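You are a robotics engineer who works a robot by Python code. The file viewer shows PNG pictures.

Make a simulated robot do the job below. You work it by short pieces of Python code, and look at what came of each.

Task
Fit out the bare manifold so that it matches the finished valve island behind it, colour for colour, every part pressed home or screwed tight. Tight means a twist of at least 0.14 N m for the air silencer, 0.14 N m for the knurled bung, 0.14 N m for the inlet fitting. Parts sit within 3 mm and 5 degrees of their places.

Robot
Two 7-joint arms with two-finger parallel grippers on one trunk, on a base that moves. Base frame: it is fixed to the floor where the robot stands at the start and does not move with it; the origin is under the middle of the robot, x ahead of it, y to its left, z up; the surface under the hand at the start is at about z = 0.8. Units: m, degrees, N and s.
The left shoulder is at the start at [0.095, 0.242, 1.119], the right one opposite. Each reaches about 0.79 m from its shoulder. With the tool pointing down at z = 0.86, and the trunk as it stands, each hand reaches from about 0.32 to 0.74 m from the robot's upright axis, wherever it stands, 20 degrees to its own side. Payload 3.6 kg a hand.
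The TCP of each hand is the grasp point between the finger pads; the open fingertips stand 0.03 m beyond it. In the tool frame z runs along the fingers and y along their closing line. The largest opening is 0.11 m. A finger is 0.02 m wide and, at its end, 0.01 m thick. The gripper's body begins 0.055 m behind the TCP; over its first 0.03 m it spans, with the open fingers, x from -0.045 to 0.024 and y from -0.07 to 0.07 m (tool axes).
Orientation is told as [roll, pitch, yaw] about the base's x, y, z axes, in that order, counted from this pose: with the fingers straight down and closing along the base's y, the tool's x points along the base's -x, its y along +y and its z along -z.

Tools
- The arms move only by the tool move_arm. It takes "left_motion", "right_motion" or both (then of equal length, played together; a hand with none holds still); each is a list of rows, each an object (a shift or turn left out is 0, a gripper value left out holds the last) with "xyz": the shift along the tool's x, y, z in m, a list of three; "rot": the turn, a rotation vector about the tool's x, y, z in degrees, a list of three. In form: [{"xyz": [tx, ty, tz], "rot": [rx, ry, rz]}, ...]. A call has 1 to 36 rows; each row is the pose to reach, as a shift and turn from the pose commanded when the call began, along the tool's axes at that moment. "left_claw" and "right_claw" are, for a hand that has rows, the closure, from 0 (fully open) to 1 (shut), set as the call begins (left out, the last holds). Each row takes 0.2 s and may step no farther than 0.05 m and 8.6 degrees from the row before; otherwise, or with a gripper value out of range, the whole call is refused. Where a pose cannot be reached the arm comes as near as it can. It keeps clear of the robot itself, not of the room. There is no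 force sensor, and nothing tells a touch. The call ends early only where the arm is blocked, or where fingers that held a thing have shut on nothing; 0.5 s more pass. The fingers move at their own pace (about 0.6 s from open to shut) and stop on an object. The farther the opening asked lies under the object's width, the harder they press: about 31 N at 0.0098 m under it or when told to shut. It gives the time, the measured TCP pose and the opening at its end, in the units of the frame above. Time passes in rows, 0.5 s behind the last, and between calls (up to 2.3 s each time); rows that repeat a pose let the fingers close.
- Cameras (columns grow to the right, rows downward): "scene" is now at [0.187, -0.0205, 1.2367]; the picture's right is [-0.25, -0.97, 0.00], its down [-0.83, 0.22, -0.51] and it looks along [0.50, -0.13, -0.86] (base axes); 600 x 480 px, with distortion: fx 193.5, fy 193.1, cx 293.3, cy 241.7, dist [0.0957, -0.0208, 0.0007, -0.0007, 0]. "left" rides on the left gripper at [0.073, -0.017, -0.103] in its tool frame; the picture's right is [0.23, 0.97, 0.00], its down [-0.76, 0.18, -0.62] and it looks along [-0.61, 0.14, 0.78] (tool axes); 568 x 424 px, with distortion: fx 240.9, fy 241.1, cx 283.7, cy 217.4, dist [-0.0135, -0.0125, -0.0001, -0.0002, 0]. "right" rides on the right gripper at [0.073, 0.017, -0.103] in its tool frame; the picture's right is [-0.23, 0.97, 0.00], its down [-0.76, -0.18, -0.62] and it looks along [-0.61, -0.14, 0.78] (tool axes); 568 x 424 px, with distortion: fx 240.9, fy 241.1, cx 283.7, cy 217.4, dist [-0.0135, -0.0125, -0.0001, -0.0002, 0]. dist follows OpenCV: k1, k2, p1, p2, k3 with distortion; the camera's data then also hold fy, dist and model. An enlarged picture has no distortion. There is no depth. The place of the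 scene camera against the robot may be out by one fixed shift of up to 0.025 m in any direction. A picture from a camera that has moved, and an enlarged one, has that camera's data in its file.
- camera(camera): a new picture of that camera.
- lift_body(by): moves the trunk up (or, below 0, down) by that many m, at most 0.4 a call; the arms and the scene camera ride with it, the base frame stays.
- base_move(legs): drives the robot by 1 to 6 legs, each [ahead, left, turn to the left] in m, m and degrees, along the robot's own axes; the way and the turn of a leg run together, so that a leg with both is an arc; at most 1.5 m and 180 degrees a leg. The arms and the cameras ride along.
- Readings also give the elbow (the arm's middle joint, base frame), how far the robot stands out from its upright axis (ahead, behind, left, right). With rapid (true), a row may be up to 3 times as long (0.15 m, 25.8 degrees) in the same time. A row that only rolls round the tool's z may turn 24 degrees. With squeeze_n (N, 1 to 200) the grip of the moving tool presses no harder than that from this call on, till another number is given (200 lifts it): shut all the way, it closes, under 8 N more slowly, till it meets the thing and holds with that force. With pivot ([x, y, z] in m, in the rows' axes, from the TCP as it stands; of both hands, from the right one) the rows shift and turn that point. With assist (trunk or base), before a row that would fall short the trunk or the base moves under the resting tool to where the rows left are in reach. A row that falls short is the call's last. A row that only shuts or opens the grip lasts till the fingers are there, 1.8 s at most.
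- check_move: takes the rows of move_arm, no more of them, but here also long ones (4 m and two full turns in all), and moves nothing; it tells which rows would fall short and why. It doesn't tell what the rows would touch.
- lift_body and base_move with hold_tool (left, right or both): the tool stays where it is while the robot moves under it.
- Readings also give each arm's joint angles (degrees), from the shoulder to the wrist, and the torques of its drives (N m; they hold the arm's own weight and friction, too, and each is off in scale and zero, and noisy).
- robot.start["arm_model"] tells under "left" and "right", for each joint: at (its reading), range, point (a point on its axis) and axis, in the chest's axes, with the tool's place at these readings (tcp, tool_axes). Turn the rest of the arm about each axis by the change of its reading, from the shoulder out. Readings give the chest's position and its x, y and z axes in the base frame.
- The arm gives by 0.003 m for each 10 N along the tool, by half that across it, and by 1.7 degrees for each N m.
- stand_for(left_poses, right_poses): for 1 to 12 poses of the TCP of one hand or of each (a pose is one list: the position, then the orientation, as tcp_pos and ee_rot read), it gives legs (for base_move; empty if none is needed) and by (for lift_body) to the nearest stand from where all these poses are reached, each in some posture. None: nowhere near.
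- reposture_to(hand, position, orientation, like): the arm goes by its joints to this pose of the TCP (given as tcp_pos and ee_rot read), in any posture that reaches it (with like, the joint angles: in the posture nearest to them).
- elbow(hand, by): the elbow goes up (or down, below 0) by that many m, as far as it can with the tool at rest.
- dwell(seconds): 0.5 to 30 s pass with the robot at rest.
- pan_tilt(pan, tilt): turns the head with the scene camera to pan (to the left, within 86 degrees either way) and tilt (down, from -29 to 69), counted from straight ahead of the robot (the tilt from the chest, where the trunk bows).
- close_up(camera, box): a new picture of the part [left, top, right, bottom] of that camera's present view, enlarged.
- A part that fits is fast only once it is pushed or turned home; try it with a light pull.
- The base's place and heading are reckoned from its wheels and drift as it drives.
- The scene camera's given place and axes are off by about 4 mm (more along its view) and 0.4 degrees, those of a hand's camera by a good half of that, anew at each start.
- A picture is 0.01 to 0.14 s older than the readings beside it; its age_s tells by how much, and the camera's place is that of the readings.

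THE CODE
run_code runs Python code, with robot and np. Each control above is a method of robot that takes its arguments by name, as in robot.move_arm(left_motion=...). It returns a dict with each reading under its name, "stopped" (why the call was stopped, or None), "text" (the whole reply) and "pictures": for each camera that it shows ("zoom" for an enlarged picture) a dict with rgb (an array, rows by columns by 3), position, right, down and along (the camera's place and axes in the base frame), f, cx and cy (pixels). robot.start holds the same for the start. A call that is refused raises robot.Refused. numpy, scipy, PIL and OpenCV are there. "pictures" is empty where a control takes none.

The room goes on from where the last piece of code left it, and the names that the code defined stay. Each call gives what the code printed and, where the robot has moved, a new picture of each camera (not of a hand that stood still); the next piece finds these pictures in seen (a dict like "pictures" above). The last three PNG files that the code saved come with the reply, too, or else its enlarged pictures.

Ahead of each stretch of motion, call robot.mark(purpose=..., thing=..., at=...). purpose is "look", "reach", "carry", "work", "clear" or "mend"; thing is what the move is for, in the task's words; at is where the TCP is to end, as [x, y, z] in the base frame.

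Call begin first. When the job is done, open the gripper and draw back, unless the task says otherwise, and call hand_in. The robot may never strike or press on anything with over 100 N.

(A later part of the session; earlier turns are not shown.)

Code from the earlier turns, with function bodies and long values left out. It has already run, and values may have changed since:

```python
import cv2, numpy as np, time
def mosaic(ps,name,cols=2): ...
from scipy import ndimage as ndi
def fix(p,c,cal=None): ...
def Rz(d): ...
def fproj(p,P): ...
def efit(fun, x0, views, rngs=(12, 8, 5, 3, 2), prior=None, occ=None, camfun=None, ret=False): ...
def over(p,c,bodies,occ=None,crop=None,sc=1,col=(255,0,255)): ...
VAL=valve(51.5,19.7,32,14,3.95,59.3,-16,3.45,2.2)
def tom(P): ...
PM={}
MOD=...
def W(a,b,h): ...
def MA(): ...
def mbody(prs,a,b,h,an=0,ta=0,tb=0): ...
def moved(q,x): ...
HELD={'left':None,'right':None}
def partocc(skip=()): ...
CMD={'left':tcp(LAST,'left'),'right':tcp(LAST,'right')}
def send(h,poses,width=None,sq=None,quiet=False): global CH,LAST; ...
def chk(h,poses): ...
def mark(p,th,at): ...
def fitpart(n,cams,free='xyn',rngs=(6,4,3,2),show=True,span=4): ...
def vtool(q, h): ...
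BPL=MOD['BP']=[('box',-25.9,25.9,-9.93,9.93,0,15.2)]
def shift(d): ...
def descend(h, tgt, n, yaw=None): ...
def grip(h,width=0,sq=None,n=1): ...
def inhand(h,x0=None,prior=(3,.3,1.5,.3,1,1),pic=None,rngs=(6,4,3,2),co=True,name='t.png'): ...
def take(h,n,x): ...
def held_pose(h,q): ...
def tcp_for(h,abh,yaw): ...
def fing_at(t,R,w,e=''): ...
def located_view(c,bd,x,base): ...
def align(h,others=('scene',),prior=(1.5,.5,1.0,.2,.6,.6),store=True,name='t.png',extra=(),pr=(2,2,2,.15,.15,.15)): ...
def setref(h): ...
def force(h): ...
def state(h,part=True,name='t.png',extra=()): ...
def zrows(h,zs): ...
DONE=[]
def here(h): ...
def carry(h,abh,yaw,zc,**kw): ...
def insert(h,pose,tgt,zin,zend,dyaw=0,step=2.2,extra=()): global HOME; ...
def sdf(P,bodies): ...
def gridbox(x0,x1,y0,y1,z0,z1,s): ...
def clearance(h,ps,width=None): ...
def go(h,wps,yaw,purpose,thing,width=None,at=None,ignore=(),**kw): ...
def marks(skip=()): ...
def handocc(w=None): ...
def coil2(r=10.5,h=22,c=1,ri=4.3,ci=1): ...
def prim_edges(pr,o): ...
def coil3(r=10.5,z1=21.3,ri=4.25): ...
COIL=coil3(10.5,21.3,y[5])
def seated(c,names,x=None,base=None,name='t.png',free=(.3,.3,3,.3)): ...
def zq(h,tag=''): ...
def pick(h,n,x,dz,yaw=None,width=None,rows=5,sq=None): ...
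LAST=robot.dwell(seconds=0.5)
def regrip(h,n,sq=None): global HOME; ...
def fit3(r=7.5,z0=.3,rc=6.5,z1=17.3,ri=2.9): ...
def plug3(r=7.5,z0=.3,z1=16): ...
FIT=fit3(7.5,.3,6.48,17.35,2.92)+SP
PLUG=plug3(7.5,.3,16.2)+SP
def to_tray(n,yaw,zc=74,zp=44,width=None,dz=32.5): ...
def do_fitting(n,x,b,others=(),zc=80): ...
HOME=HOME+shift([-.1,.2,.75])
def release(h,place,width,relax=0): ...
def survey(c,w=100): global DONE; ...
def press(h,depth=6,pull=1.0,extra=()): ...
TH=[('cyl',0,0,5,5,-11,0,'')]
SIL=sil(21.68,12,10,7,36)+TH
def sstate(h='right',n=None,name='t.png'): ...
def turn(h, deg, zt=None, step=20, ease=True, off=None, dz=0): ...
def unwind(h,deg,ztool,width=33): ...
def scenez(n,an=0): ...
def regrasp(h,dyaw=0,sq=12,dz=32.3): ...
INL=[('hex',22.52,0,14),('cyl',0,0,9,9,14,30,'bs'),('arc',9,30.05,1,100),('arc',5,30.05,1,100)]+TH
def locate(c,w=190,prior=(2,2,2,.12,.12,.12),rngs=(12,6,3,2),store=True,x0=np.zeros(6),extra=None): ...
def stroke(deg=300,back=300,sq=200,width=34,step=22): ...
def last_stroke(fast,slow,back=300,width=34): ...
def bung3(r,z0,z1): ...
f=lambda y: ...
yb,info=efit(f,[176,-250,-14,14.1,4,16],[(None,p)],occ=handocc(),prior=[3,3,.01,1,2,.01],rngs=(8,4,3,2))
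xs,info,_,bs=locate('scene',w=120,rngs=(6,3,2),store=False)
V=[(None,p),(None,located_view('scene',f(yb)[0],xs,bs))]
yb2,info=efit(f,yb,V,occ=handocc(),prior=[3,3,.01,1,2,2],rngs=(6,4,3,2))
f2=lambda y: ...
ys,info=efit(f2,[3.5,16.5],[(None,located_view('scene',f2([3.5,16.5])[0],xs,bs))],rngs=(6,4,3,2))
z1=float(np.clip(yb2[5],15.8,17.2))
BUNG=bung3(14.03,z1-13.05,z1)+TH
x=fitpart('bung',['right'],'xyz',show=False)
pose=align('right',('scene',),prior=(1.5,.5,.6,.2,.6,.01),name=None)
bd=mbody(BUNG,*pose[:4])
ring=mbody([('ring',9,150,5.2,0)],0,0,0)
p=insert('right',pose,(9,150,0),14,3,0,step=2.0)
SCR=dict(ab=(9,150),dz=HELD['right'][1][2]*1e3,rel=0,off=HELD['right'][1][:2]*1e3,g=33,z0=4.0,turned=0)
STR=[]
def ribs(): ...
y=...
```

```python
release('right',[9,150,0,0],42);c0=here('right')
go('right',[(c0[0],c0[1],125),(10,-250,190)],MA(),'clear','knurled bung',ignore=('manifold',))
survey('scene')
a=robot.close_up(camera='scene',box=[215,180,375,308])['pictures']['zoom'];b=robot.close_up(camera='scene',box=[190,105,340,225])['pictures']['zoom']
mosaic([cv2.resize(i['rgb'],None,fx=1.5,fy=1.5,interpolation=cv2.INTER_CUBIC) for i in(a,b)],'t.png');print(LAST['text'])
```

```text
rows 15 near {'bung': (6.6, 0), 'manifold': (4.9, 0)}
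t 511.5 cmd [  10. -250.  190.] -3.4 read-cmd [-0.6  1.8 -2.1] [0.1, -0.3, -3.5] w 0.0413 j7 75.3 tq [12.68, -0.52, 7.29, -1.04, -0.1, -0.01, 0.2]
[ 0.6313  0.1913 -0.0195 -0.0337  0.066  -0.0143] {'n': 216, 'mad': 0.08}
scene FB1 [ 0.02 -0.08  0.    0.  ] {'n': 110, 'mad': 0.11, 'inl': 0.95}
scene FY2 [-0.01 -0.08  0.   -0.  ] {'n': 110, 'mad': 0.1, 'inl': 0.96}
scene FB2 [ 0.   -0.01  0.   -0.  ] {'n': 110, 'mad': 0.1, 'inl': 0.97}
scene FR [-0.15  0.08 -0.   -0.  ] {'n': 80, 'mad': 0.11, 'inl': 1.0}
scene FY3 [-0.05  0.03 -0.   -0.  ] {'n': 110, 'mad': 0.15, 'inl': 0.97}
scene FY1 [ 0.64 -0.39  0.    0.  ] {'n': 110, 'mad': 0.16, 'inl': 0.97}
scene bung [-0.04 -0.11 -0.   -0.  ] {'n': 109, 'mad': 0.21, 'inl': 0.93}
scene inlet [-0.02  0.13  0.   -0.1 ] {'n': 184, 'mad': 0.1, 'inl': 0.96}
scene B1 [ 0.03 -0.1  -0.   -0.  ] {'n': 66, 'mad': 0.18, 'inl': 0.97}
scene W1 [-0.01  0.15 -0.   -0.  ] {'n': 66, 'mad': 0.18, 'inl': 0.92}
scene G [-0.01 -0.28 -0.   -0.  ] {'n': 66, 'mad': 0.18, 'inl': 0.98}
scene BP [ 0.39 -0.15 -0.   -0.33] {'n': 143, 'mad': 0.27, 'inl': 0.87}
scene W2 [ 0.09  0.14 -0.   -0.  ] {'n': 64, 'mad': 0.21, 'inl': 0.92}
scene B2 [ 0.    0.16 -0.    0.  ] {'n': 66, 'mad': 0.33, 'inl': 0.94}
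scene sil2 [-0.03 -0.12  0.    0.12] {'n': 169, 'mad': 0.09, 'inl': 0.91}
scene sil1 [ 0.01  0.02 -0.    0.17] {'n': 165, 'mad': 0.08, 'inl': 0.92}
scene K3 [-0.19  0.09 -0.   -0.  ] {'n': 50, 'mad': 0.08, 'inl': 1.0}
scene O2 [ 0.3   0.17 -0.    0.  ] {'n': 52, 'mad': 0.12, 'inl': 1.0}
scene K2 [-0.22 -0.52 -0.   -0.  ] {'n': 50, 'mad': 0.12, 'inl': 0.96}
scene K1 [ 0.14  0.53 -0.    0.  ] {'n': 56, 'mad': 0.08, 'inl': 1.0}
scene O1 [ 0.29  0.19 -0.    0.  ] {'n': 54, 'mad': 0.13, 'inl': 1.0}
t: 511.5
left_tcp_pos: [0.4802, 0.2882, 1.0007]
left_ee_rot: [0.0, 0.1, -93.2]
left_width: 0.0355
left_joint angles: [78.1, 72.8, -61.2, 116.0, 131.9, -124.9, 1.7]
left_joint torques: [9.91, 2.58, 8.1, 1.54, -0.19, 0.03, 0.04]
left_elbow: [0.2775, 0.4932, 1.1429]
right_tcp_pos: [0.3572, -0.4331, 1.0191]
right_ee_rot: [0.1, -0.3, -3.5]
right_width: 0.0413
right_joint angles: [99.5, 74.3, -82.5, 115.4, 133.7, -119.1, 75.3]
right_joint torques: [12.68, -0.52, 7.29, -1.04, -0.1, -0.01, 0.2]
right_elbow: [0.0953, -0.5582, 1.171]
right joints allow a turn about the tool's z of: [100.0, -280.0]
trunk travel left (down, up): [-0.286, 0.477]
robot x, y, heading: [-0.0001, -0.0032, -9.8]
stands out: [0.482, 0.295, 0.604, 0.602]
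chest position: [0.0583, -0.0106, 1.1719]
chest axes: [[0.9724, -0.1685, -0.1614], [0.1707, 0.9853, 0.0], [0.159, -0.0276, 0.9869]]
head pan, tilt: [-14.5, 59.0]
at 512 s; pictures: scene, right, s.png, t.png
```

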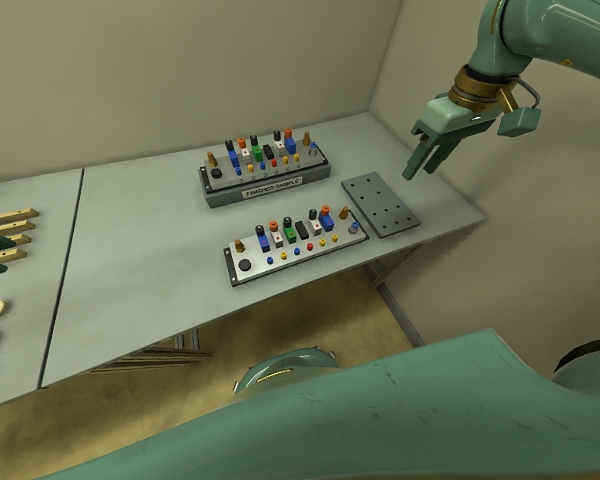

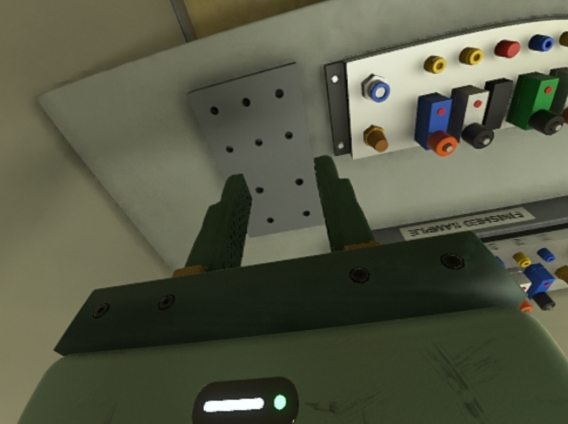

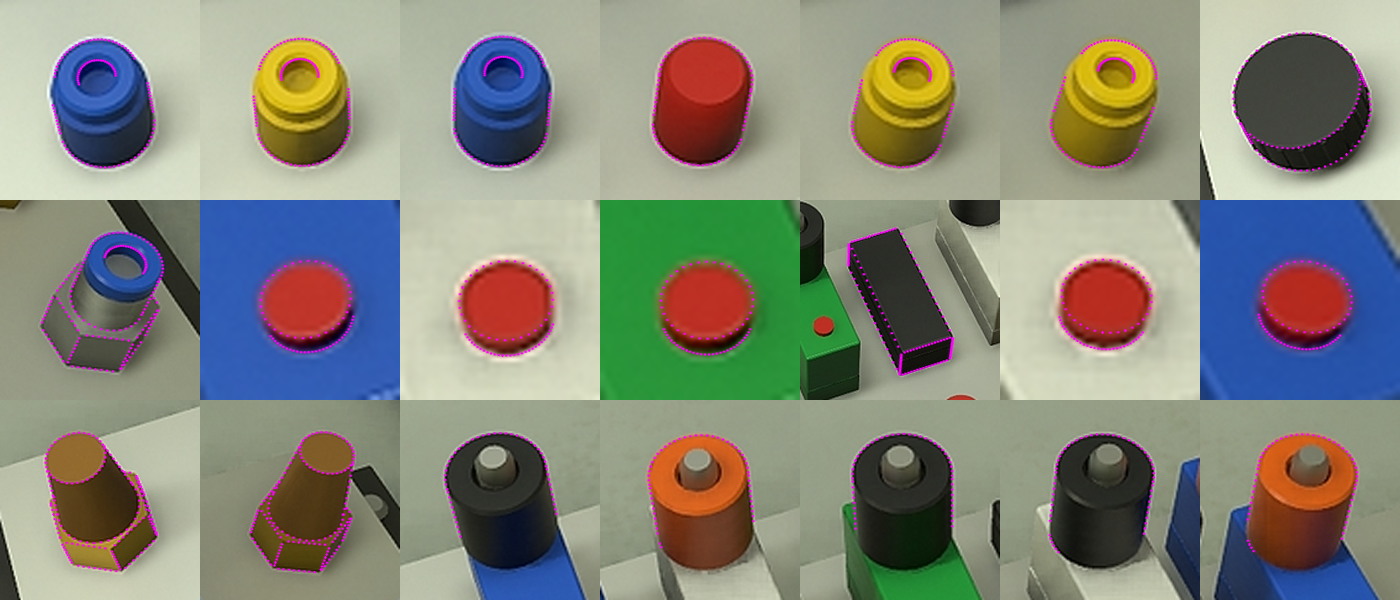

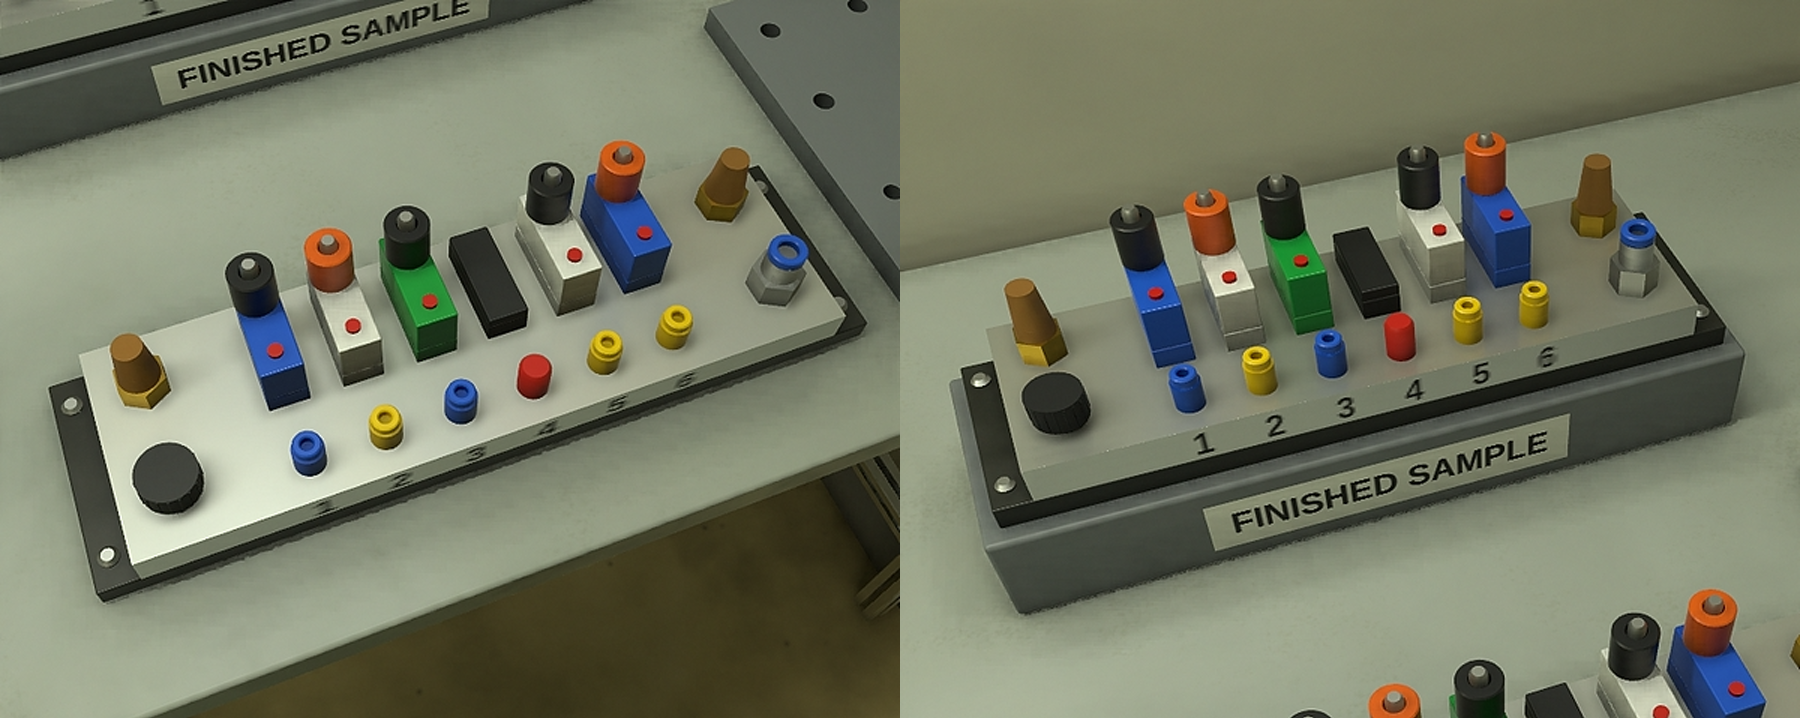

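```python
def survey3(names,skip=()):
    global DONE
    keep=DONE; DONE=[n for n in keep if n not in skip and MOD[n] is not VAL]
    L={c:locate(c,w=110 if c=='scene' else 150,rngs=(12,6,3,2),store=False,prior=(2,2,2,.2,.2,.2)) for c in('scene','right')}; DONE=keep; ims=[]
    for n in names:
        md=COIL[:3] if MOD[n] is COIL else MOD[n]; f=lambda y:[mbody(md,*y)]; y0=np.r_[PM[n],0,0]
        V=[(None,located_view(c,f(y0)[0],L[c][0],L[c][3])) for c in L]
        y,info=efit(f,y0,V,occ=handocc()+partocc([n]),prior=(3,3,3,3 if md in(VAL,BPL,SIL,INL) else .005,.3,.3),rngs=(6,4,3,2)); print(n,(y-y0).round(2),info); ims+=[over(p,None,f(y),crop=200) for c,p in V]
    mosaic(ims,'s.png',8)
survey3(['FY1','FY3','FR','FB2','FY2','BP','B2','W2','G','O1','K1','sil1','inlet'],skip=('FY1',))
xs,info,_,bs=locate('scene',w=120,rngs=(6,3,2),store=False)
for nm,md,a,b in(('plug',PLUG,0,-18),('fit',FIT,0,-54),('fit',FIT,0,18),('BP',BPL,56,-18)):
    f=lambda y:[mbody(md,280.65+a,b+y[1],50+y[0])];p=located_view('scene',f([0,0])[0],xs,bs);print('sample',nm,efit(f,[0,0],[(None,p)],rngs=(5,3,2)))
```

```text
FY1 [ 0.21  0.09  1.11 -0.   -0.33  0.14] {'n': 218, 'mad': 0.25, 'inl': 1.0}
FY3 [ 0.07 -0.02 -0.04 -0.   -0.32  0.1 ] {'n': 220, 'mad': 0.21, 'inl': 0.99}
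FR [-0.01  0.05 -0.16 -0.    0.01 -0.04] {'n': 160, 'mad': 0.19, 'inl': 0.97}
FB2 [-0.02 -0.02  0.1  -0.   -0.14  0.01] {'n': 220, 'mad': 0.17, 'inl': 1.0}
FY2 [-0.04 -0.1   0.12 -0.   -0.18  0.  ] {'n': 204, 'mad': 0.2, 'inl': 0.98}
BP [ 0.05 -0.01  0.39 -0.38 -0.06  0.35] {'n': 241, 'mad': 0.3, 'inl': 0.72}
B2 [ 0.08  0.38 -0.2   0.09  0.24 -0.15] {'n': 426, 'mad': 0.32, 'inl': 0.83}
W2 [ 0.07  0.16 -0.16 -0.15 -0.03 -0.03] {'n': 394, 'mad': 0.31, 'inl': 0.77}
G [-0.11 -0.1   0.05 -0.22  0.23 -0.05] {'n': 435, 'mad': 0.32, 'inl': 0.79}
O1 [ 0.41  0.17  0.06  0.   -0.02 -0.17] {'n': 160, 'mad': 0.24, 'inl': 0.98}
K1 [0.12 0.58 0.08 0.   0.12 0.05] {'n': 159, 'mad': 0.16, 'inl': 0.95}
sil1 [ 0.08  0.05  0.05  0.13  0.04 -0.  ] {'n': 332, 'mad': 0.16, 'inl': 0.95}
inlet [ 0.07  0.02 -0.13  0.04 -0.06  0.14] {'n': 361, 'mad': 0.17, 'inl': 0.97}
sample plug (array([-0.3403, -0.2894]), {'n': 76, 'mad': 0.24, 'inl': 0.91})
sample fit (array([-0.1473, -0.3152]), {'n': 110, 'mad': 0.3, 'inl': 0.91})
sample fit (array([-0.2416, -0.2145]), {'n': 107, 'mad': 0.22, 'inl': 0.92})
sample BP (array([ 0.2812, -0.2291]), {'n': 144, 'mad': 0.16, 'inl': 0.9})
at 512 s; pictures: s.png
```

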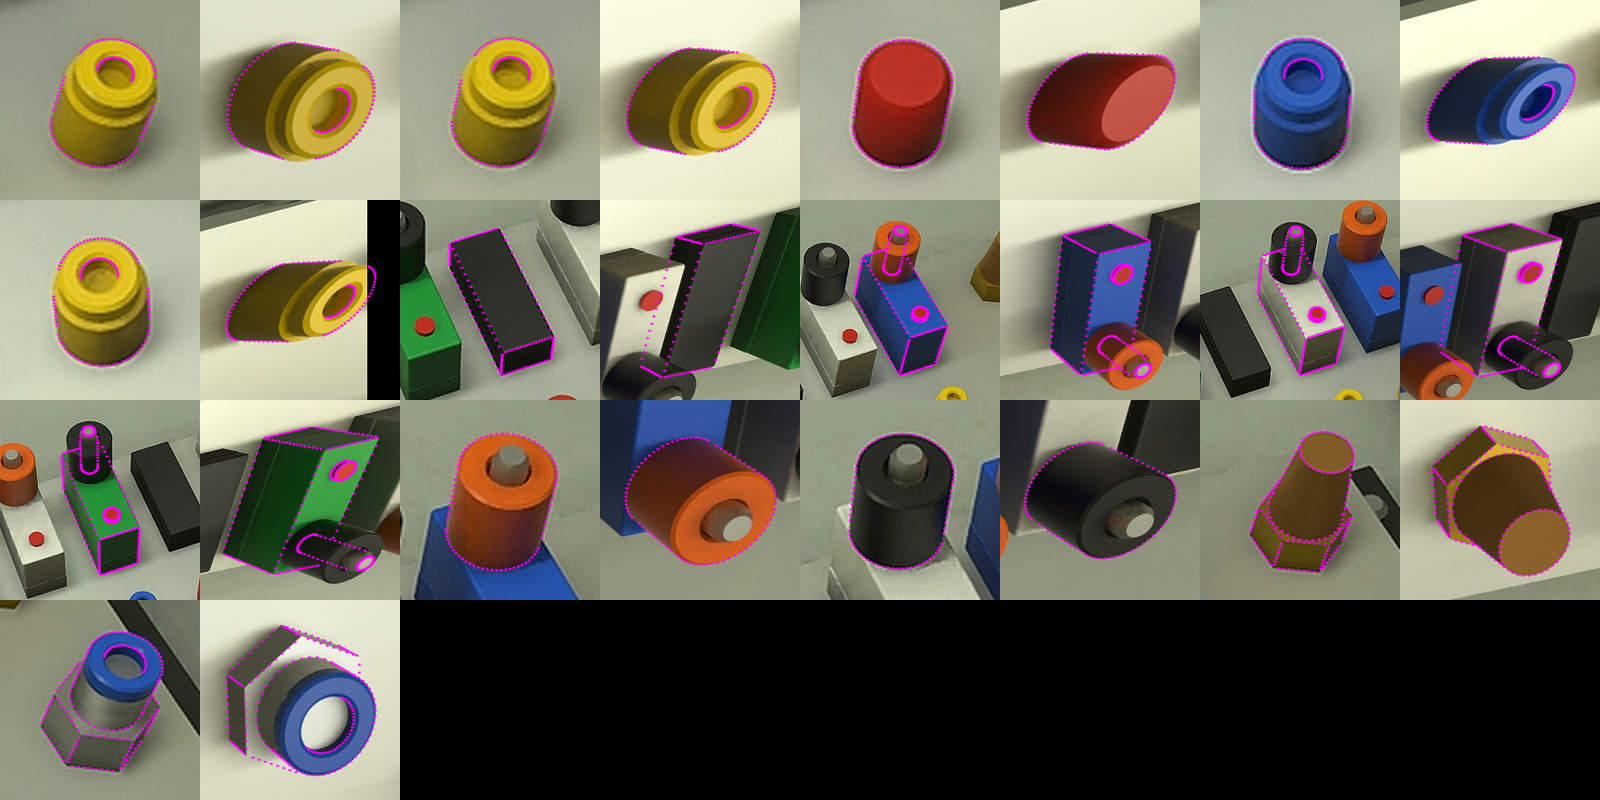

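```python
DONE.remove('FY1');PM['FY1']=np.array([.2,-89.9,1.1,0])
go('right',[(0,-90,95),(0,-90,58)],MA(),'mend','yellow fitting',at=(0,-90,34),width=26)
xl,info,tl,base=locate('right',rngs=(16,10,6,3,2),store=False);t,R=vtool(moved(fix(base,'right'),xl),'right');print(tom(t),info)
tgt=CMD['right'][0]+shift(np.array([.1,-89.9,34.1])-tom(t));assert np.linalg.norm((tgt-CMD['right'][0])[:2])<.004
send('right',descend('right',tgt,4),quiet=True)
xl,info,tl,base=locate('right',rngs=(16,10,6,3,2),store=False);t,R=vtool(moved(fix(base,'right'),xl),'right');print(tom(t),info)
grip('right',sq=200);_,tp,Rp=mbody(None,*PM['FY1']);tl_=R.T@(tp-t);tl_[1]=0;HELD['right']=('FY1',tl_,Rz(180)@np.diag([1.,-1,-1]))
HOME=CMD['right'][0]-[0,0,.0011]
send('right',zrows('right',[3,7,12,15,15.5]),quiet=True)
pose=align('right',('scene',),prior=(1.5,.5,.2,.2,.6,.01))
```

```text
rows 9 near {'FY1': (11.5, 8)}
t 513.8 cmd [  0. -90.  58.] -3.4 read-cmd [-0.6  1.4  0.1] [-0.1, 0.0, -3.4] w 0.0253 j7 97.7 tq [13.4, 3.06, 6.36, 0.67, -0.09, 0.07, 0.15]
[ -1.2603 -89.7269  59.0961] {'n': 1592, 'mad': 0.28}
[ -0.5345 -89.6357  32.9328] {'n': 1561, 'mad': 0.31}
t 515.5 cmd [  1.4 -90.2  33. ] -3.4 read-cmd [-1.   0.9 -1.6] [-0.1, 0.1, -3.4] w 0.0135 j7 95.7 tq [14.32, 1.98, 6.41, 0.62, -0.11, 0.05, 0.11]
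loc right [ 0.39 -0.65  0.21  0.07  0.17  0.06] {'n': 1265, 'mad': 0.27}
loc scene [ 0.78  0.1  -0.04 -0.03  0.07 -0.01] {'n': 854, 'mad': 0.24}
FY1 pose [ -0.67 -90.31  15.15  -0.02   0.98  -0.02] in hand [-0.35 -0.17 31.71] change [ 0.46 -0.17 -0.12 -0.04  0.81  0.  ] {'n': 78, 'mad': 0.16, 'inl': 0.95}
at 517 s; pictures: scene, right, t.png
```

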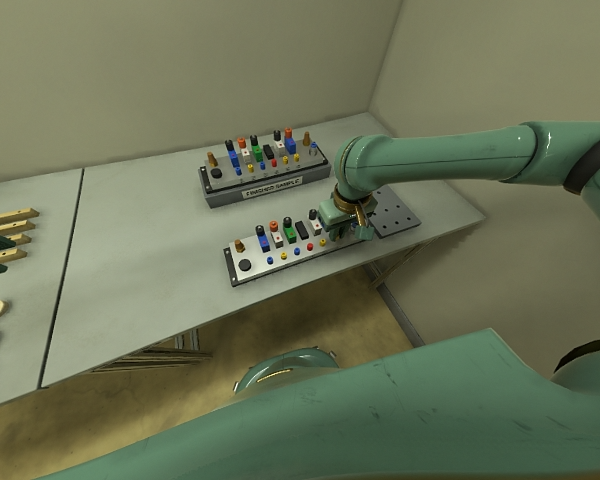

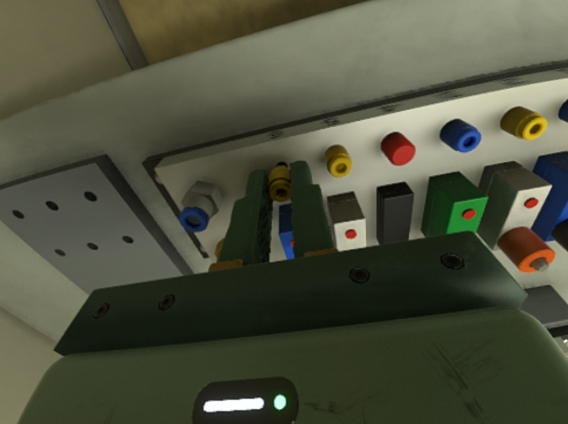

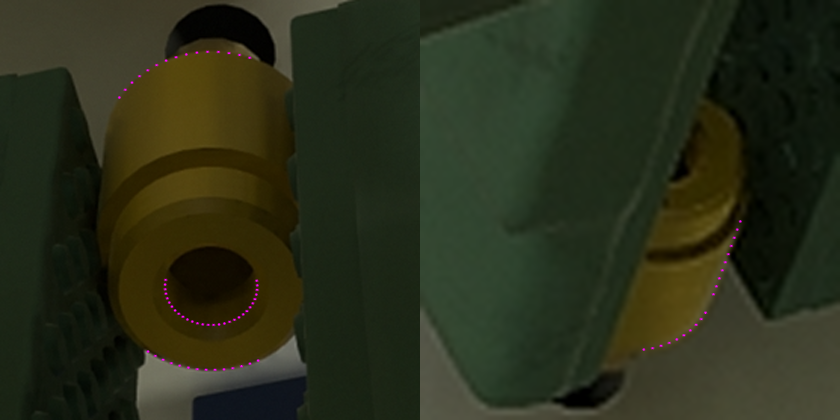

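```python
print(pose, here('right'))
```

```text
[ -0.673  -90.3079  15.1468  -0.0217   0.9785  -0.0234] [  1.3603 -90.1731  47.4039]
at 517 s; pictures: none, as the robot has not moved
```

```python
p=insert('right',pose,(0,-90,0),12.5,4,0,step=2.2)
print(p)
if p[2]<7.2:
    press.h=0; ok=press('right',depth=7,pull=0.5); print(ok)
```

```text
give vis [0.43 0.15 0.93] read [-0.77 -0.31  0.45] F [ 2.  1. -3.] {'n': 1719, 'mad': 0.27} tool [  0.17 -89.67  36.64]
  part if not slipped [  0.39 -89.86   4.93  -0.05   1.04  -0.02]
  slip [ 0.01 -0.    0.04 -0.    0.01  0.  ] {'n': 55, 'mad': 0.1, 'inl': 0.98}
[  0.3916 -89.855    4.9277  -0.0493   1.0425  -0.0151]
pressed
  give vis [-0.03  0.08  6.78] read [0.27 0.65 7.25] F [  4.   2. -20.] {'n': 1563, 'mad': 0.29} tool [ -0.29 -89.74  31.49]
  part if not slipped [  0.   -89.98  -0.22  -0.05   0.92   0.07]
  slip [ 0.   -0.02  0.   -0.01  0.02  0.  ] {'n': 45, 'mad': 0.14, 'inl': 0.96}
pulled
  give vis [ 0.01  0.05 -0.49] read [ 0.37  0.66 -0.03] F [1. 0. 1.] {'n': 1562, 'mad': 0.28} tool [ -0.24 -89.77  31.49]
  part if not slipped [ -0.01 -89.98  -0.22  -0.05   1.02   0.04]
  slip [ 0.01 -0.02  0.   -0.01  0.02  0.  ] {'n': 48, 'mad': 0.16, 'inl': 0.96}
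HOLDS 0.01
True
at 521 s; pictures: scene, right, t.png
```

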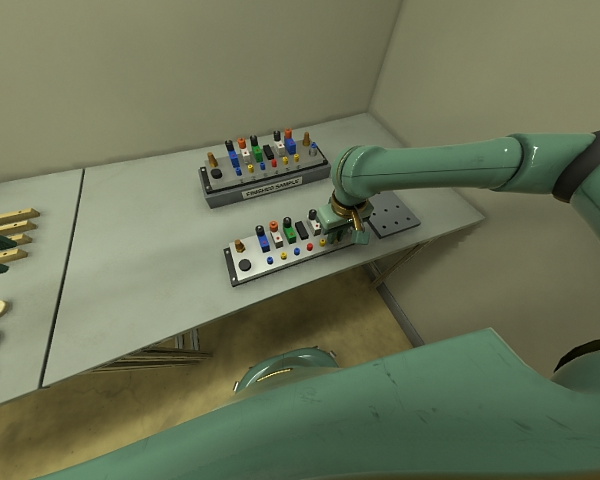

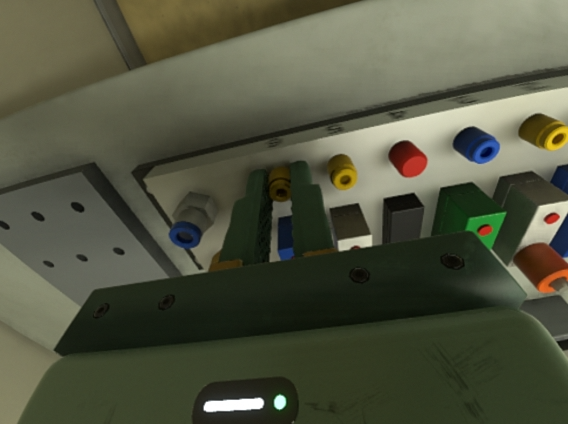

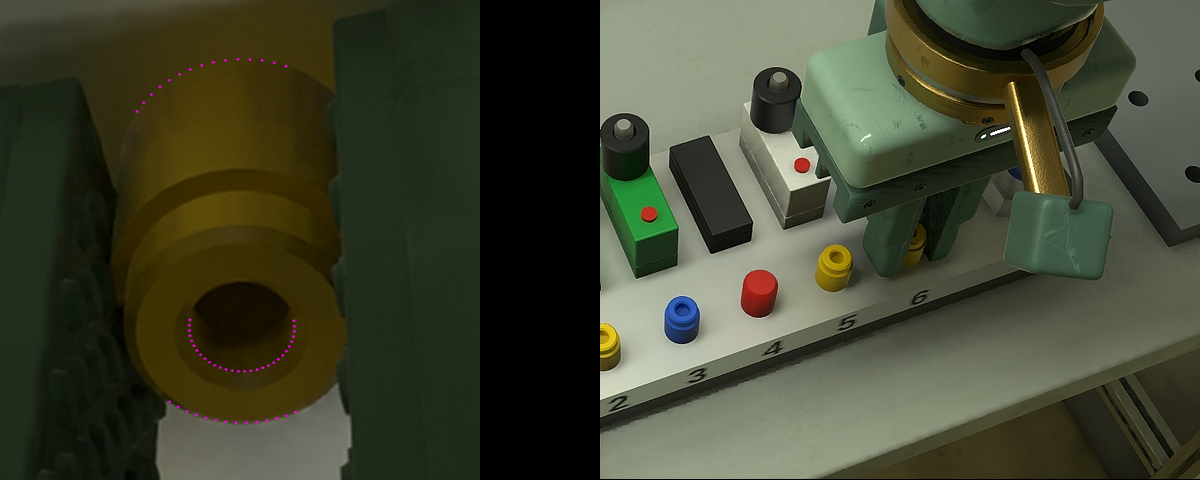

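```python
mark('work','yellow fitting',HOME)
send('right',zrows('right',[-1.2,-2.0]),quiet=True)
release('right',[0,-90,0,0],26)
c0=here('right'); print(c0, LAST['right_width'])
go('right',[(c0[0],c0[1],110),(10,-250,190)],MA(),'clear','yellow fitting',ignore=('manifold',))
survey('scene')
```

```text
[ -0.2553 -89.8213  29.7092] 0.0255
rows 10 near {'FY1': (5.1, 1), 'FY3': (5.6, 1), 'manifold': (1.8, 0)}
t 524.5 cmd [  10. -250.  190.] -3.4 read-cmd [ 0.3  1.8 -1.1] [0.0, 0.0, -3.5] w 0.0255 j7 76.0 tq [13.07, 1.18, 7.09, -0.35, -0.05, -0.06, 0.14]
[ 0.6876  0.2106 -0.047  -0.0346  0.0671 -0.014 ] {'n': 217, 'mad': 0.08}
scene FB1 [ 0.01 -0.09  0.   -0.  ] {'n': 110, 'mad': 0.11, 'inl': 0.95}
scene FY2 [-0.   -0.06  0.   -0.  ] {'n': 110, 'mad': 0.09, 'inl': 0.95}
scene FB2 [-0.01 -0.01  0.    0.  ] {'n': 110, 'mad': 0.11, 'inl': 0.96}
scene FR [-0.17  0.09 -0.   -0.  ] {'n': 80, 'mad': 0.15, 'inl': 1.0}
scene FY3 [-0.06  0.03 -0.    0.  ] {'n': 110, 'mad': 0.14, 'inl': 0.97}
scene FY1 [-0.06  0.13 -0.    0.  ] {'n': 110, 'mad': 0.18, 'inl': 0.95}
scene bung [-0.06 -0.12 -0.    0.  ] {'n': 110, 'mad': 0.22, 'inl': 0.93}
scene inlet [-0.03  0.14  0.   -0.1 ] {'n': 185, 'mad': 0.12, 'inl': 0.95}
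scene B1 [ 0.03 -0.07 -0.   -0.  ] {'n': 66, 'mad': 0.22, 'inl': 0.98}
scene W1 [ 0.01  0.14 -0.    0.  ] {'n': 65, 'mad': 0.25, 'inl': 0.92}
scene G [-0.   -0.27 -0.   -0.  ] {'n': 66, 'mad': 0.12, 'inl': 0.97}
scene BP [ 0.38 -0.16 -0.   -0.43] {'n': 144, 'mad': 0.25, 'inl': 0.89}
scene W2 [ 0.1   0.16 -0.    0.  ] {'n': 65, 'mad': 0.25, 'inl': 0.92}
scene B2 [ 0.    0.16 -0.    0.  ] {'n': 65, 'mad': 0.3, 'inl': 0.95}
scene sil2 [-0.04 -0.11  0.    0.05] {'n': 167, 'mad': 0.08, 'inl': 0.92}
scene sil1 [ 0.06 -0.01 -0.    0.18] {'n': 167, 'mad': 0.08, 'inl': 0.9}
scene K3 [-0.25  0.1  -0.    0.  ] {'n': 51, 'mad': 0.1, 'inl': 1.0}
scene O2 [ 0.3   0.19 -0.    0.  ] {'n': 53, 'mad': 0.16, 'inl': 1.0}
scene K2 [-0.27 -0.51 -0.   -0.  ] {'n': 50, 'mad': 0.08, 'inl': 0.96}
scene K1 [ 0.11  0.54 -0.   -0.  ] {'n': 56, 'mad': 0.14, 'inl': 1.0}
scene O1 [ 0.3   0.18 -0.    0.  ] {'n': 53, 'mad': 0.12, 'inl': 1.0}
at 525 s; pictures: scene, right, s.png
```

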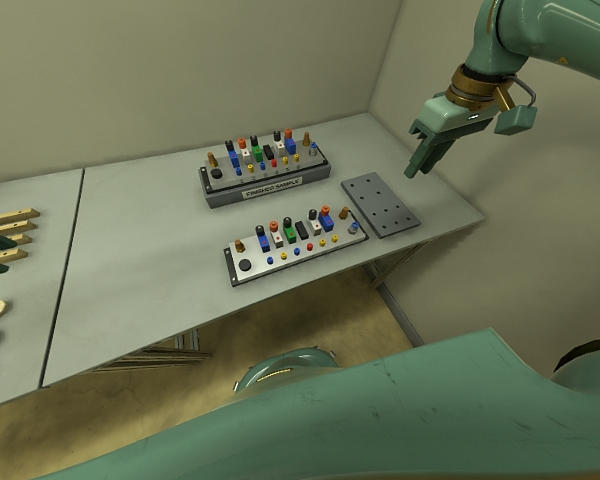

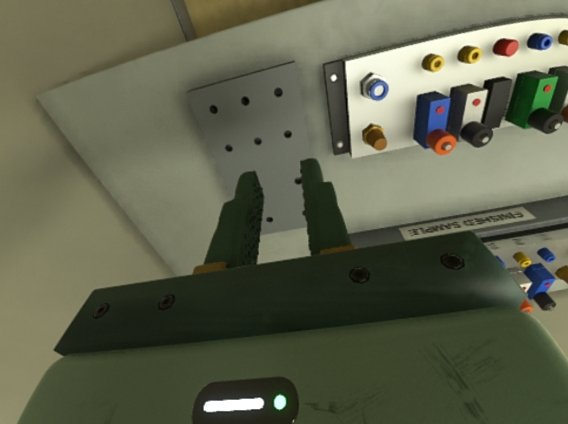

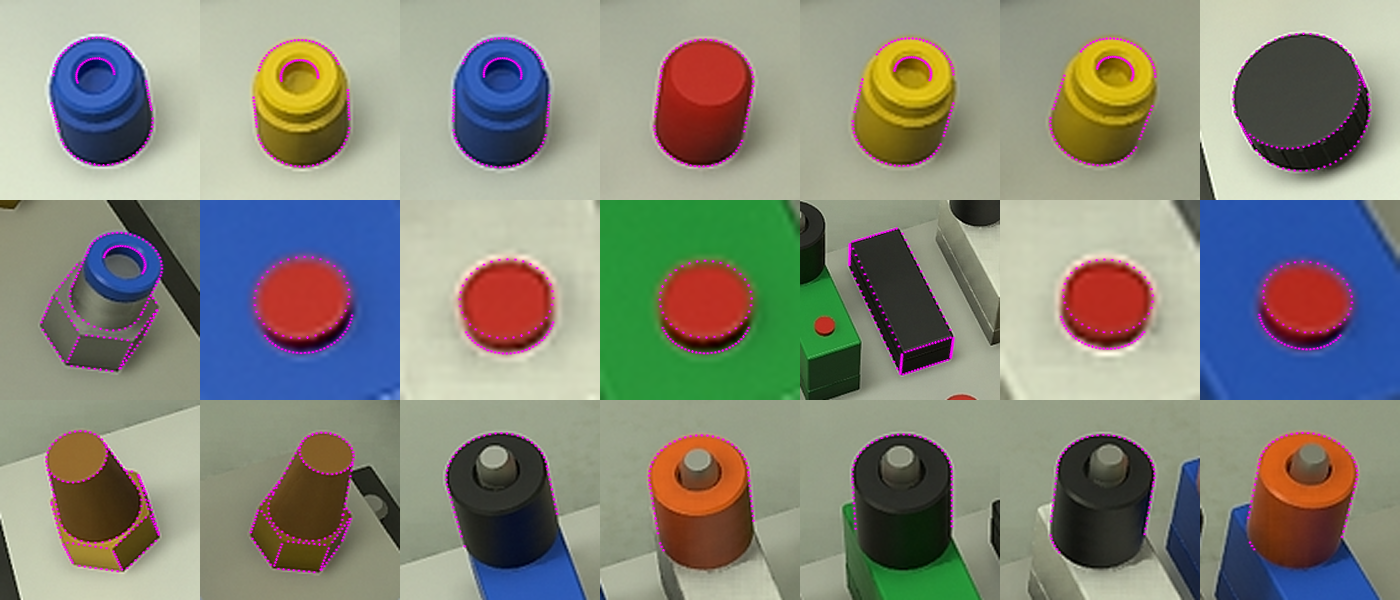

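```python
try:
    survey3(['FY1','FY3','FR','FB2'],skip=('FY1',))
except Exception as e:
    print('survey3',e)
from PIL import Image
r=robot.close_up(camera='scene',box=[190,115,340,215]); Image.fromarray(r['pictures']['zoom']['rgb']).resize((1050,700)).save('a.png')
r=robot.close_up(camera='scene',box=[220,192,370,292]); Image.fromarray(r['pictures']['zoom']['rgb']).resize((1050,700)).save('b.png')
print(r['text'][:1500])
```

```text
FY1 [ 0.07  0.03 -0.14 -0.   -0.26  0.13] {'n': 220, 'mad': 0.16, 'inl': 0.99}
FY3 [ 0.06 -0.03 -0.   -0.   -0.31  0.1 ] {'n': 220, 'mad': 0.2, 'inl': 0.98}
FR [ 0.03  0.05 -0.16  0.    0.03 -0.02] {'n': 160, 'mad': 0.2, 'inl': 0.98}
FB2 [-0.01 -0.03  0.06 -0.   -0.15  0.03] {'n': 220, 'mad': 0.17, 'inl': 0.97}
4.05 times; it has an f, cx and cy of its own
at 525 s; pictures: s.png, a.png, b.png
```

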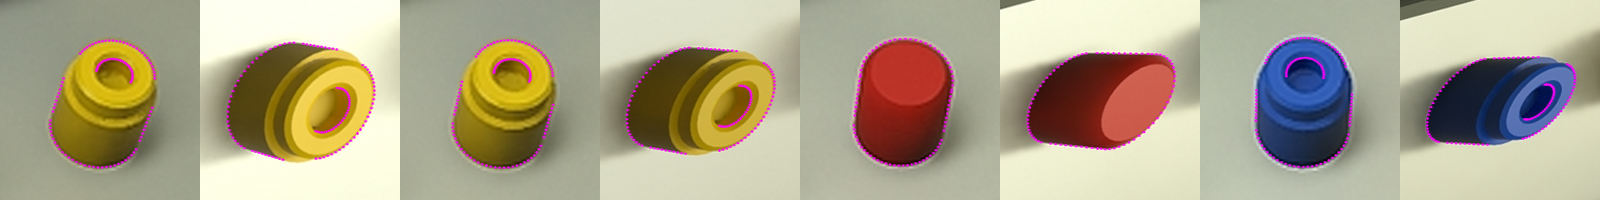

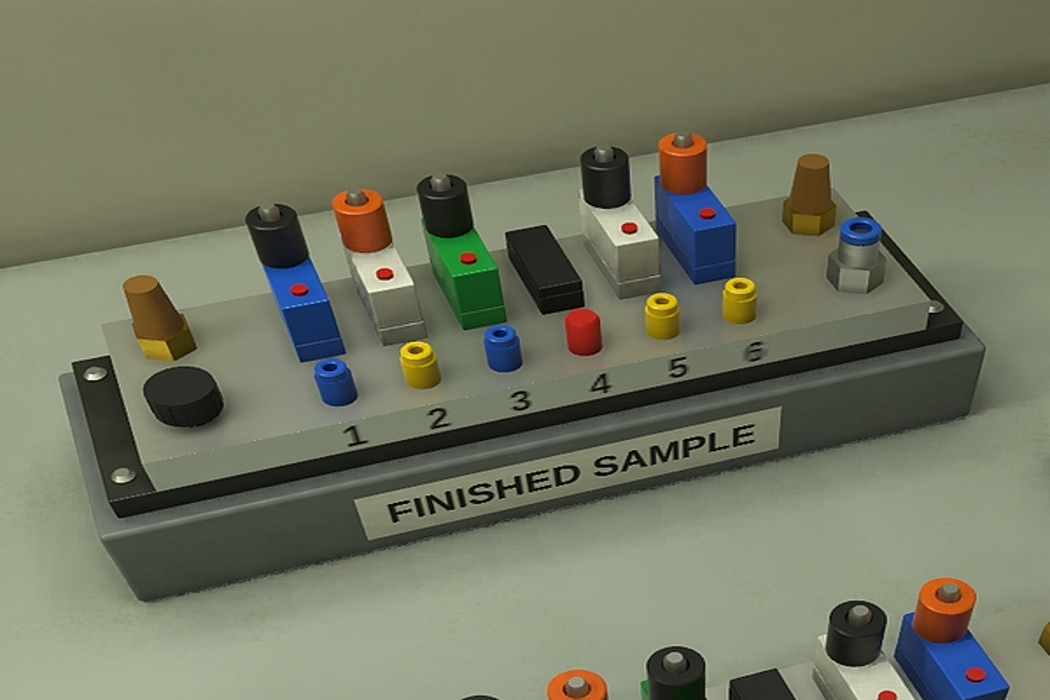

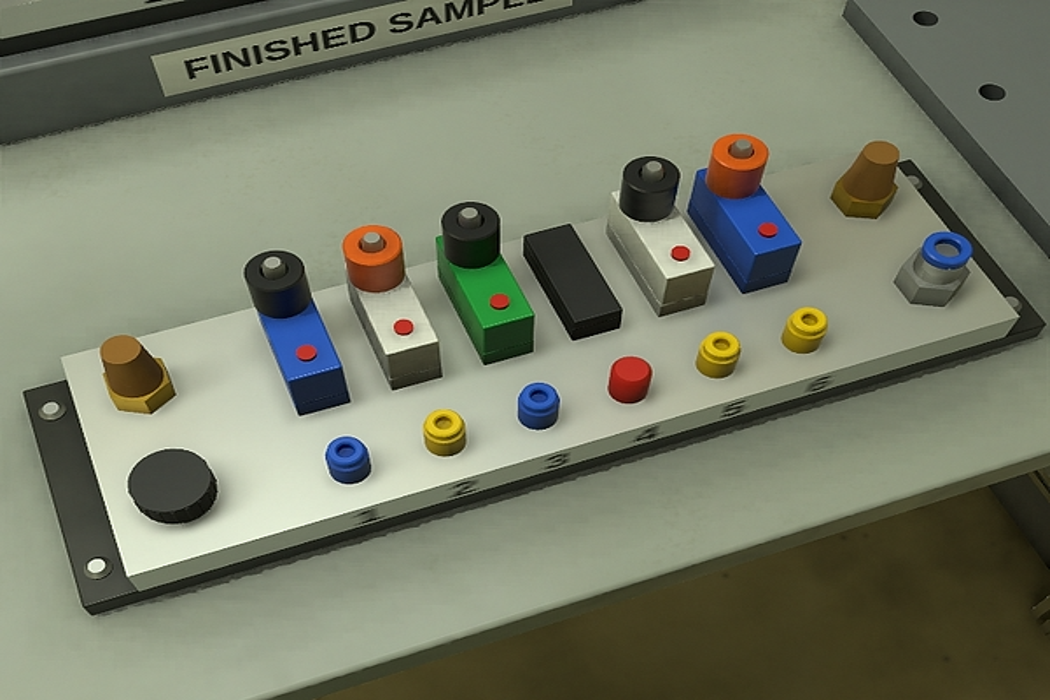

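Request:
hand_in()

```text
Handed in.
```

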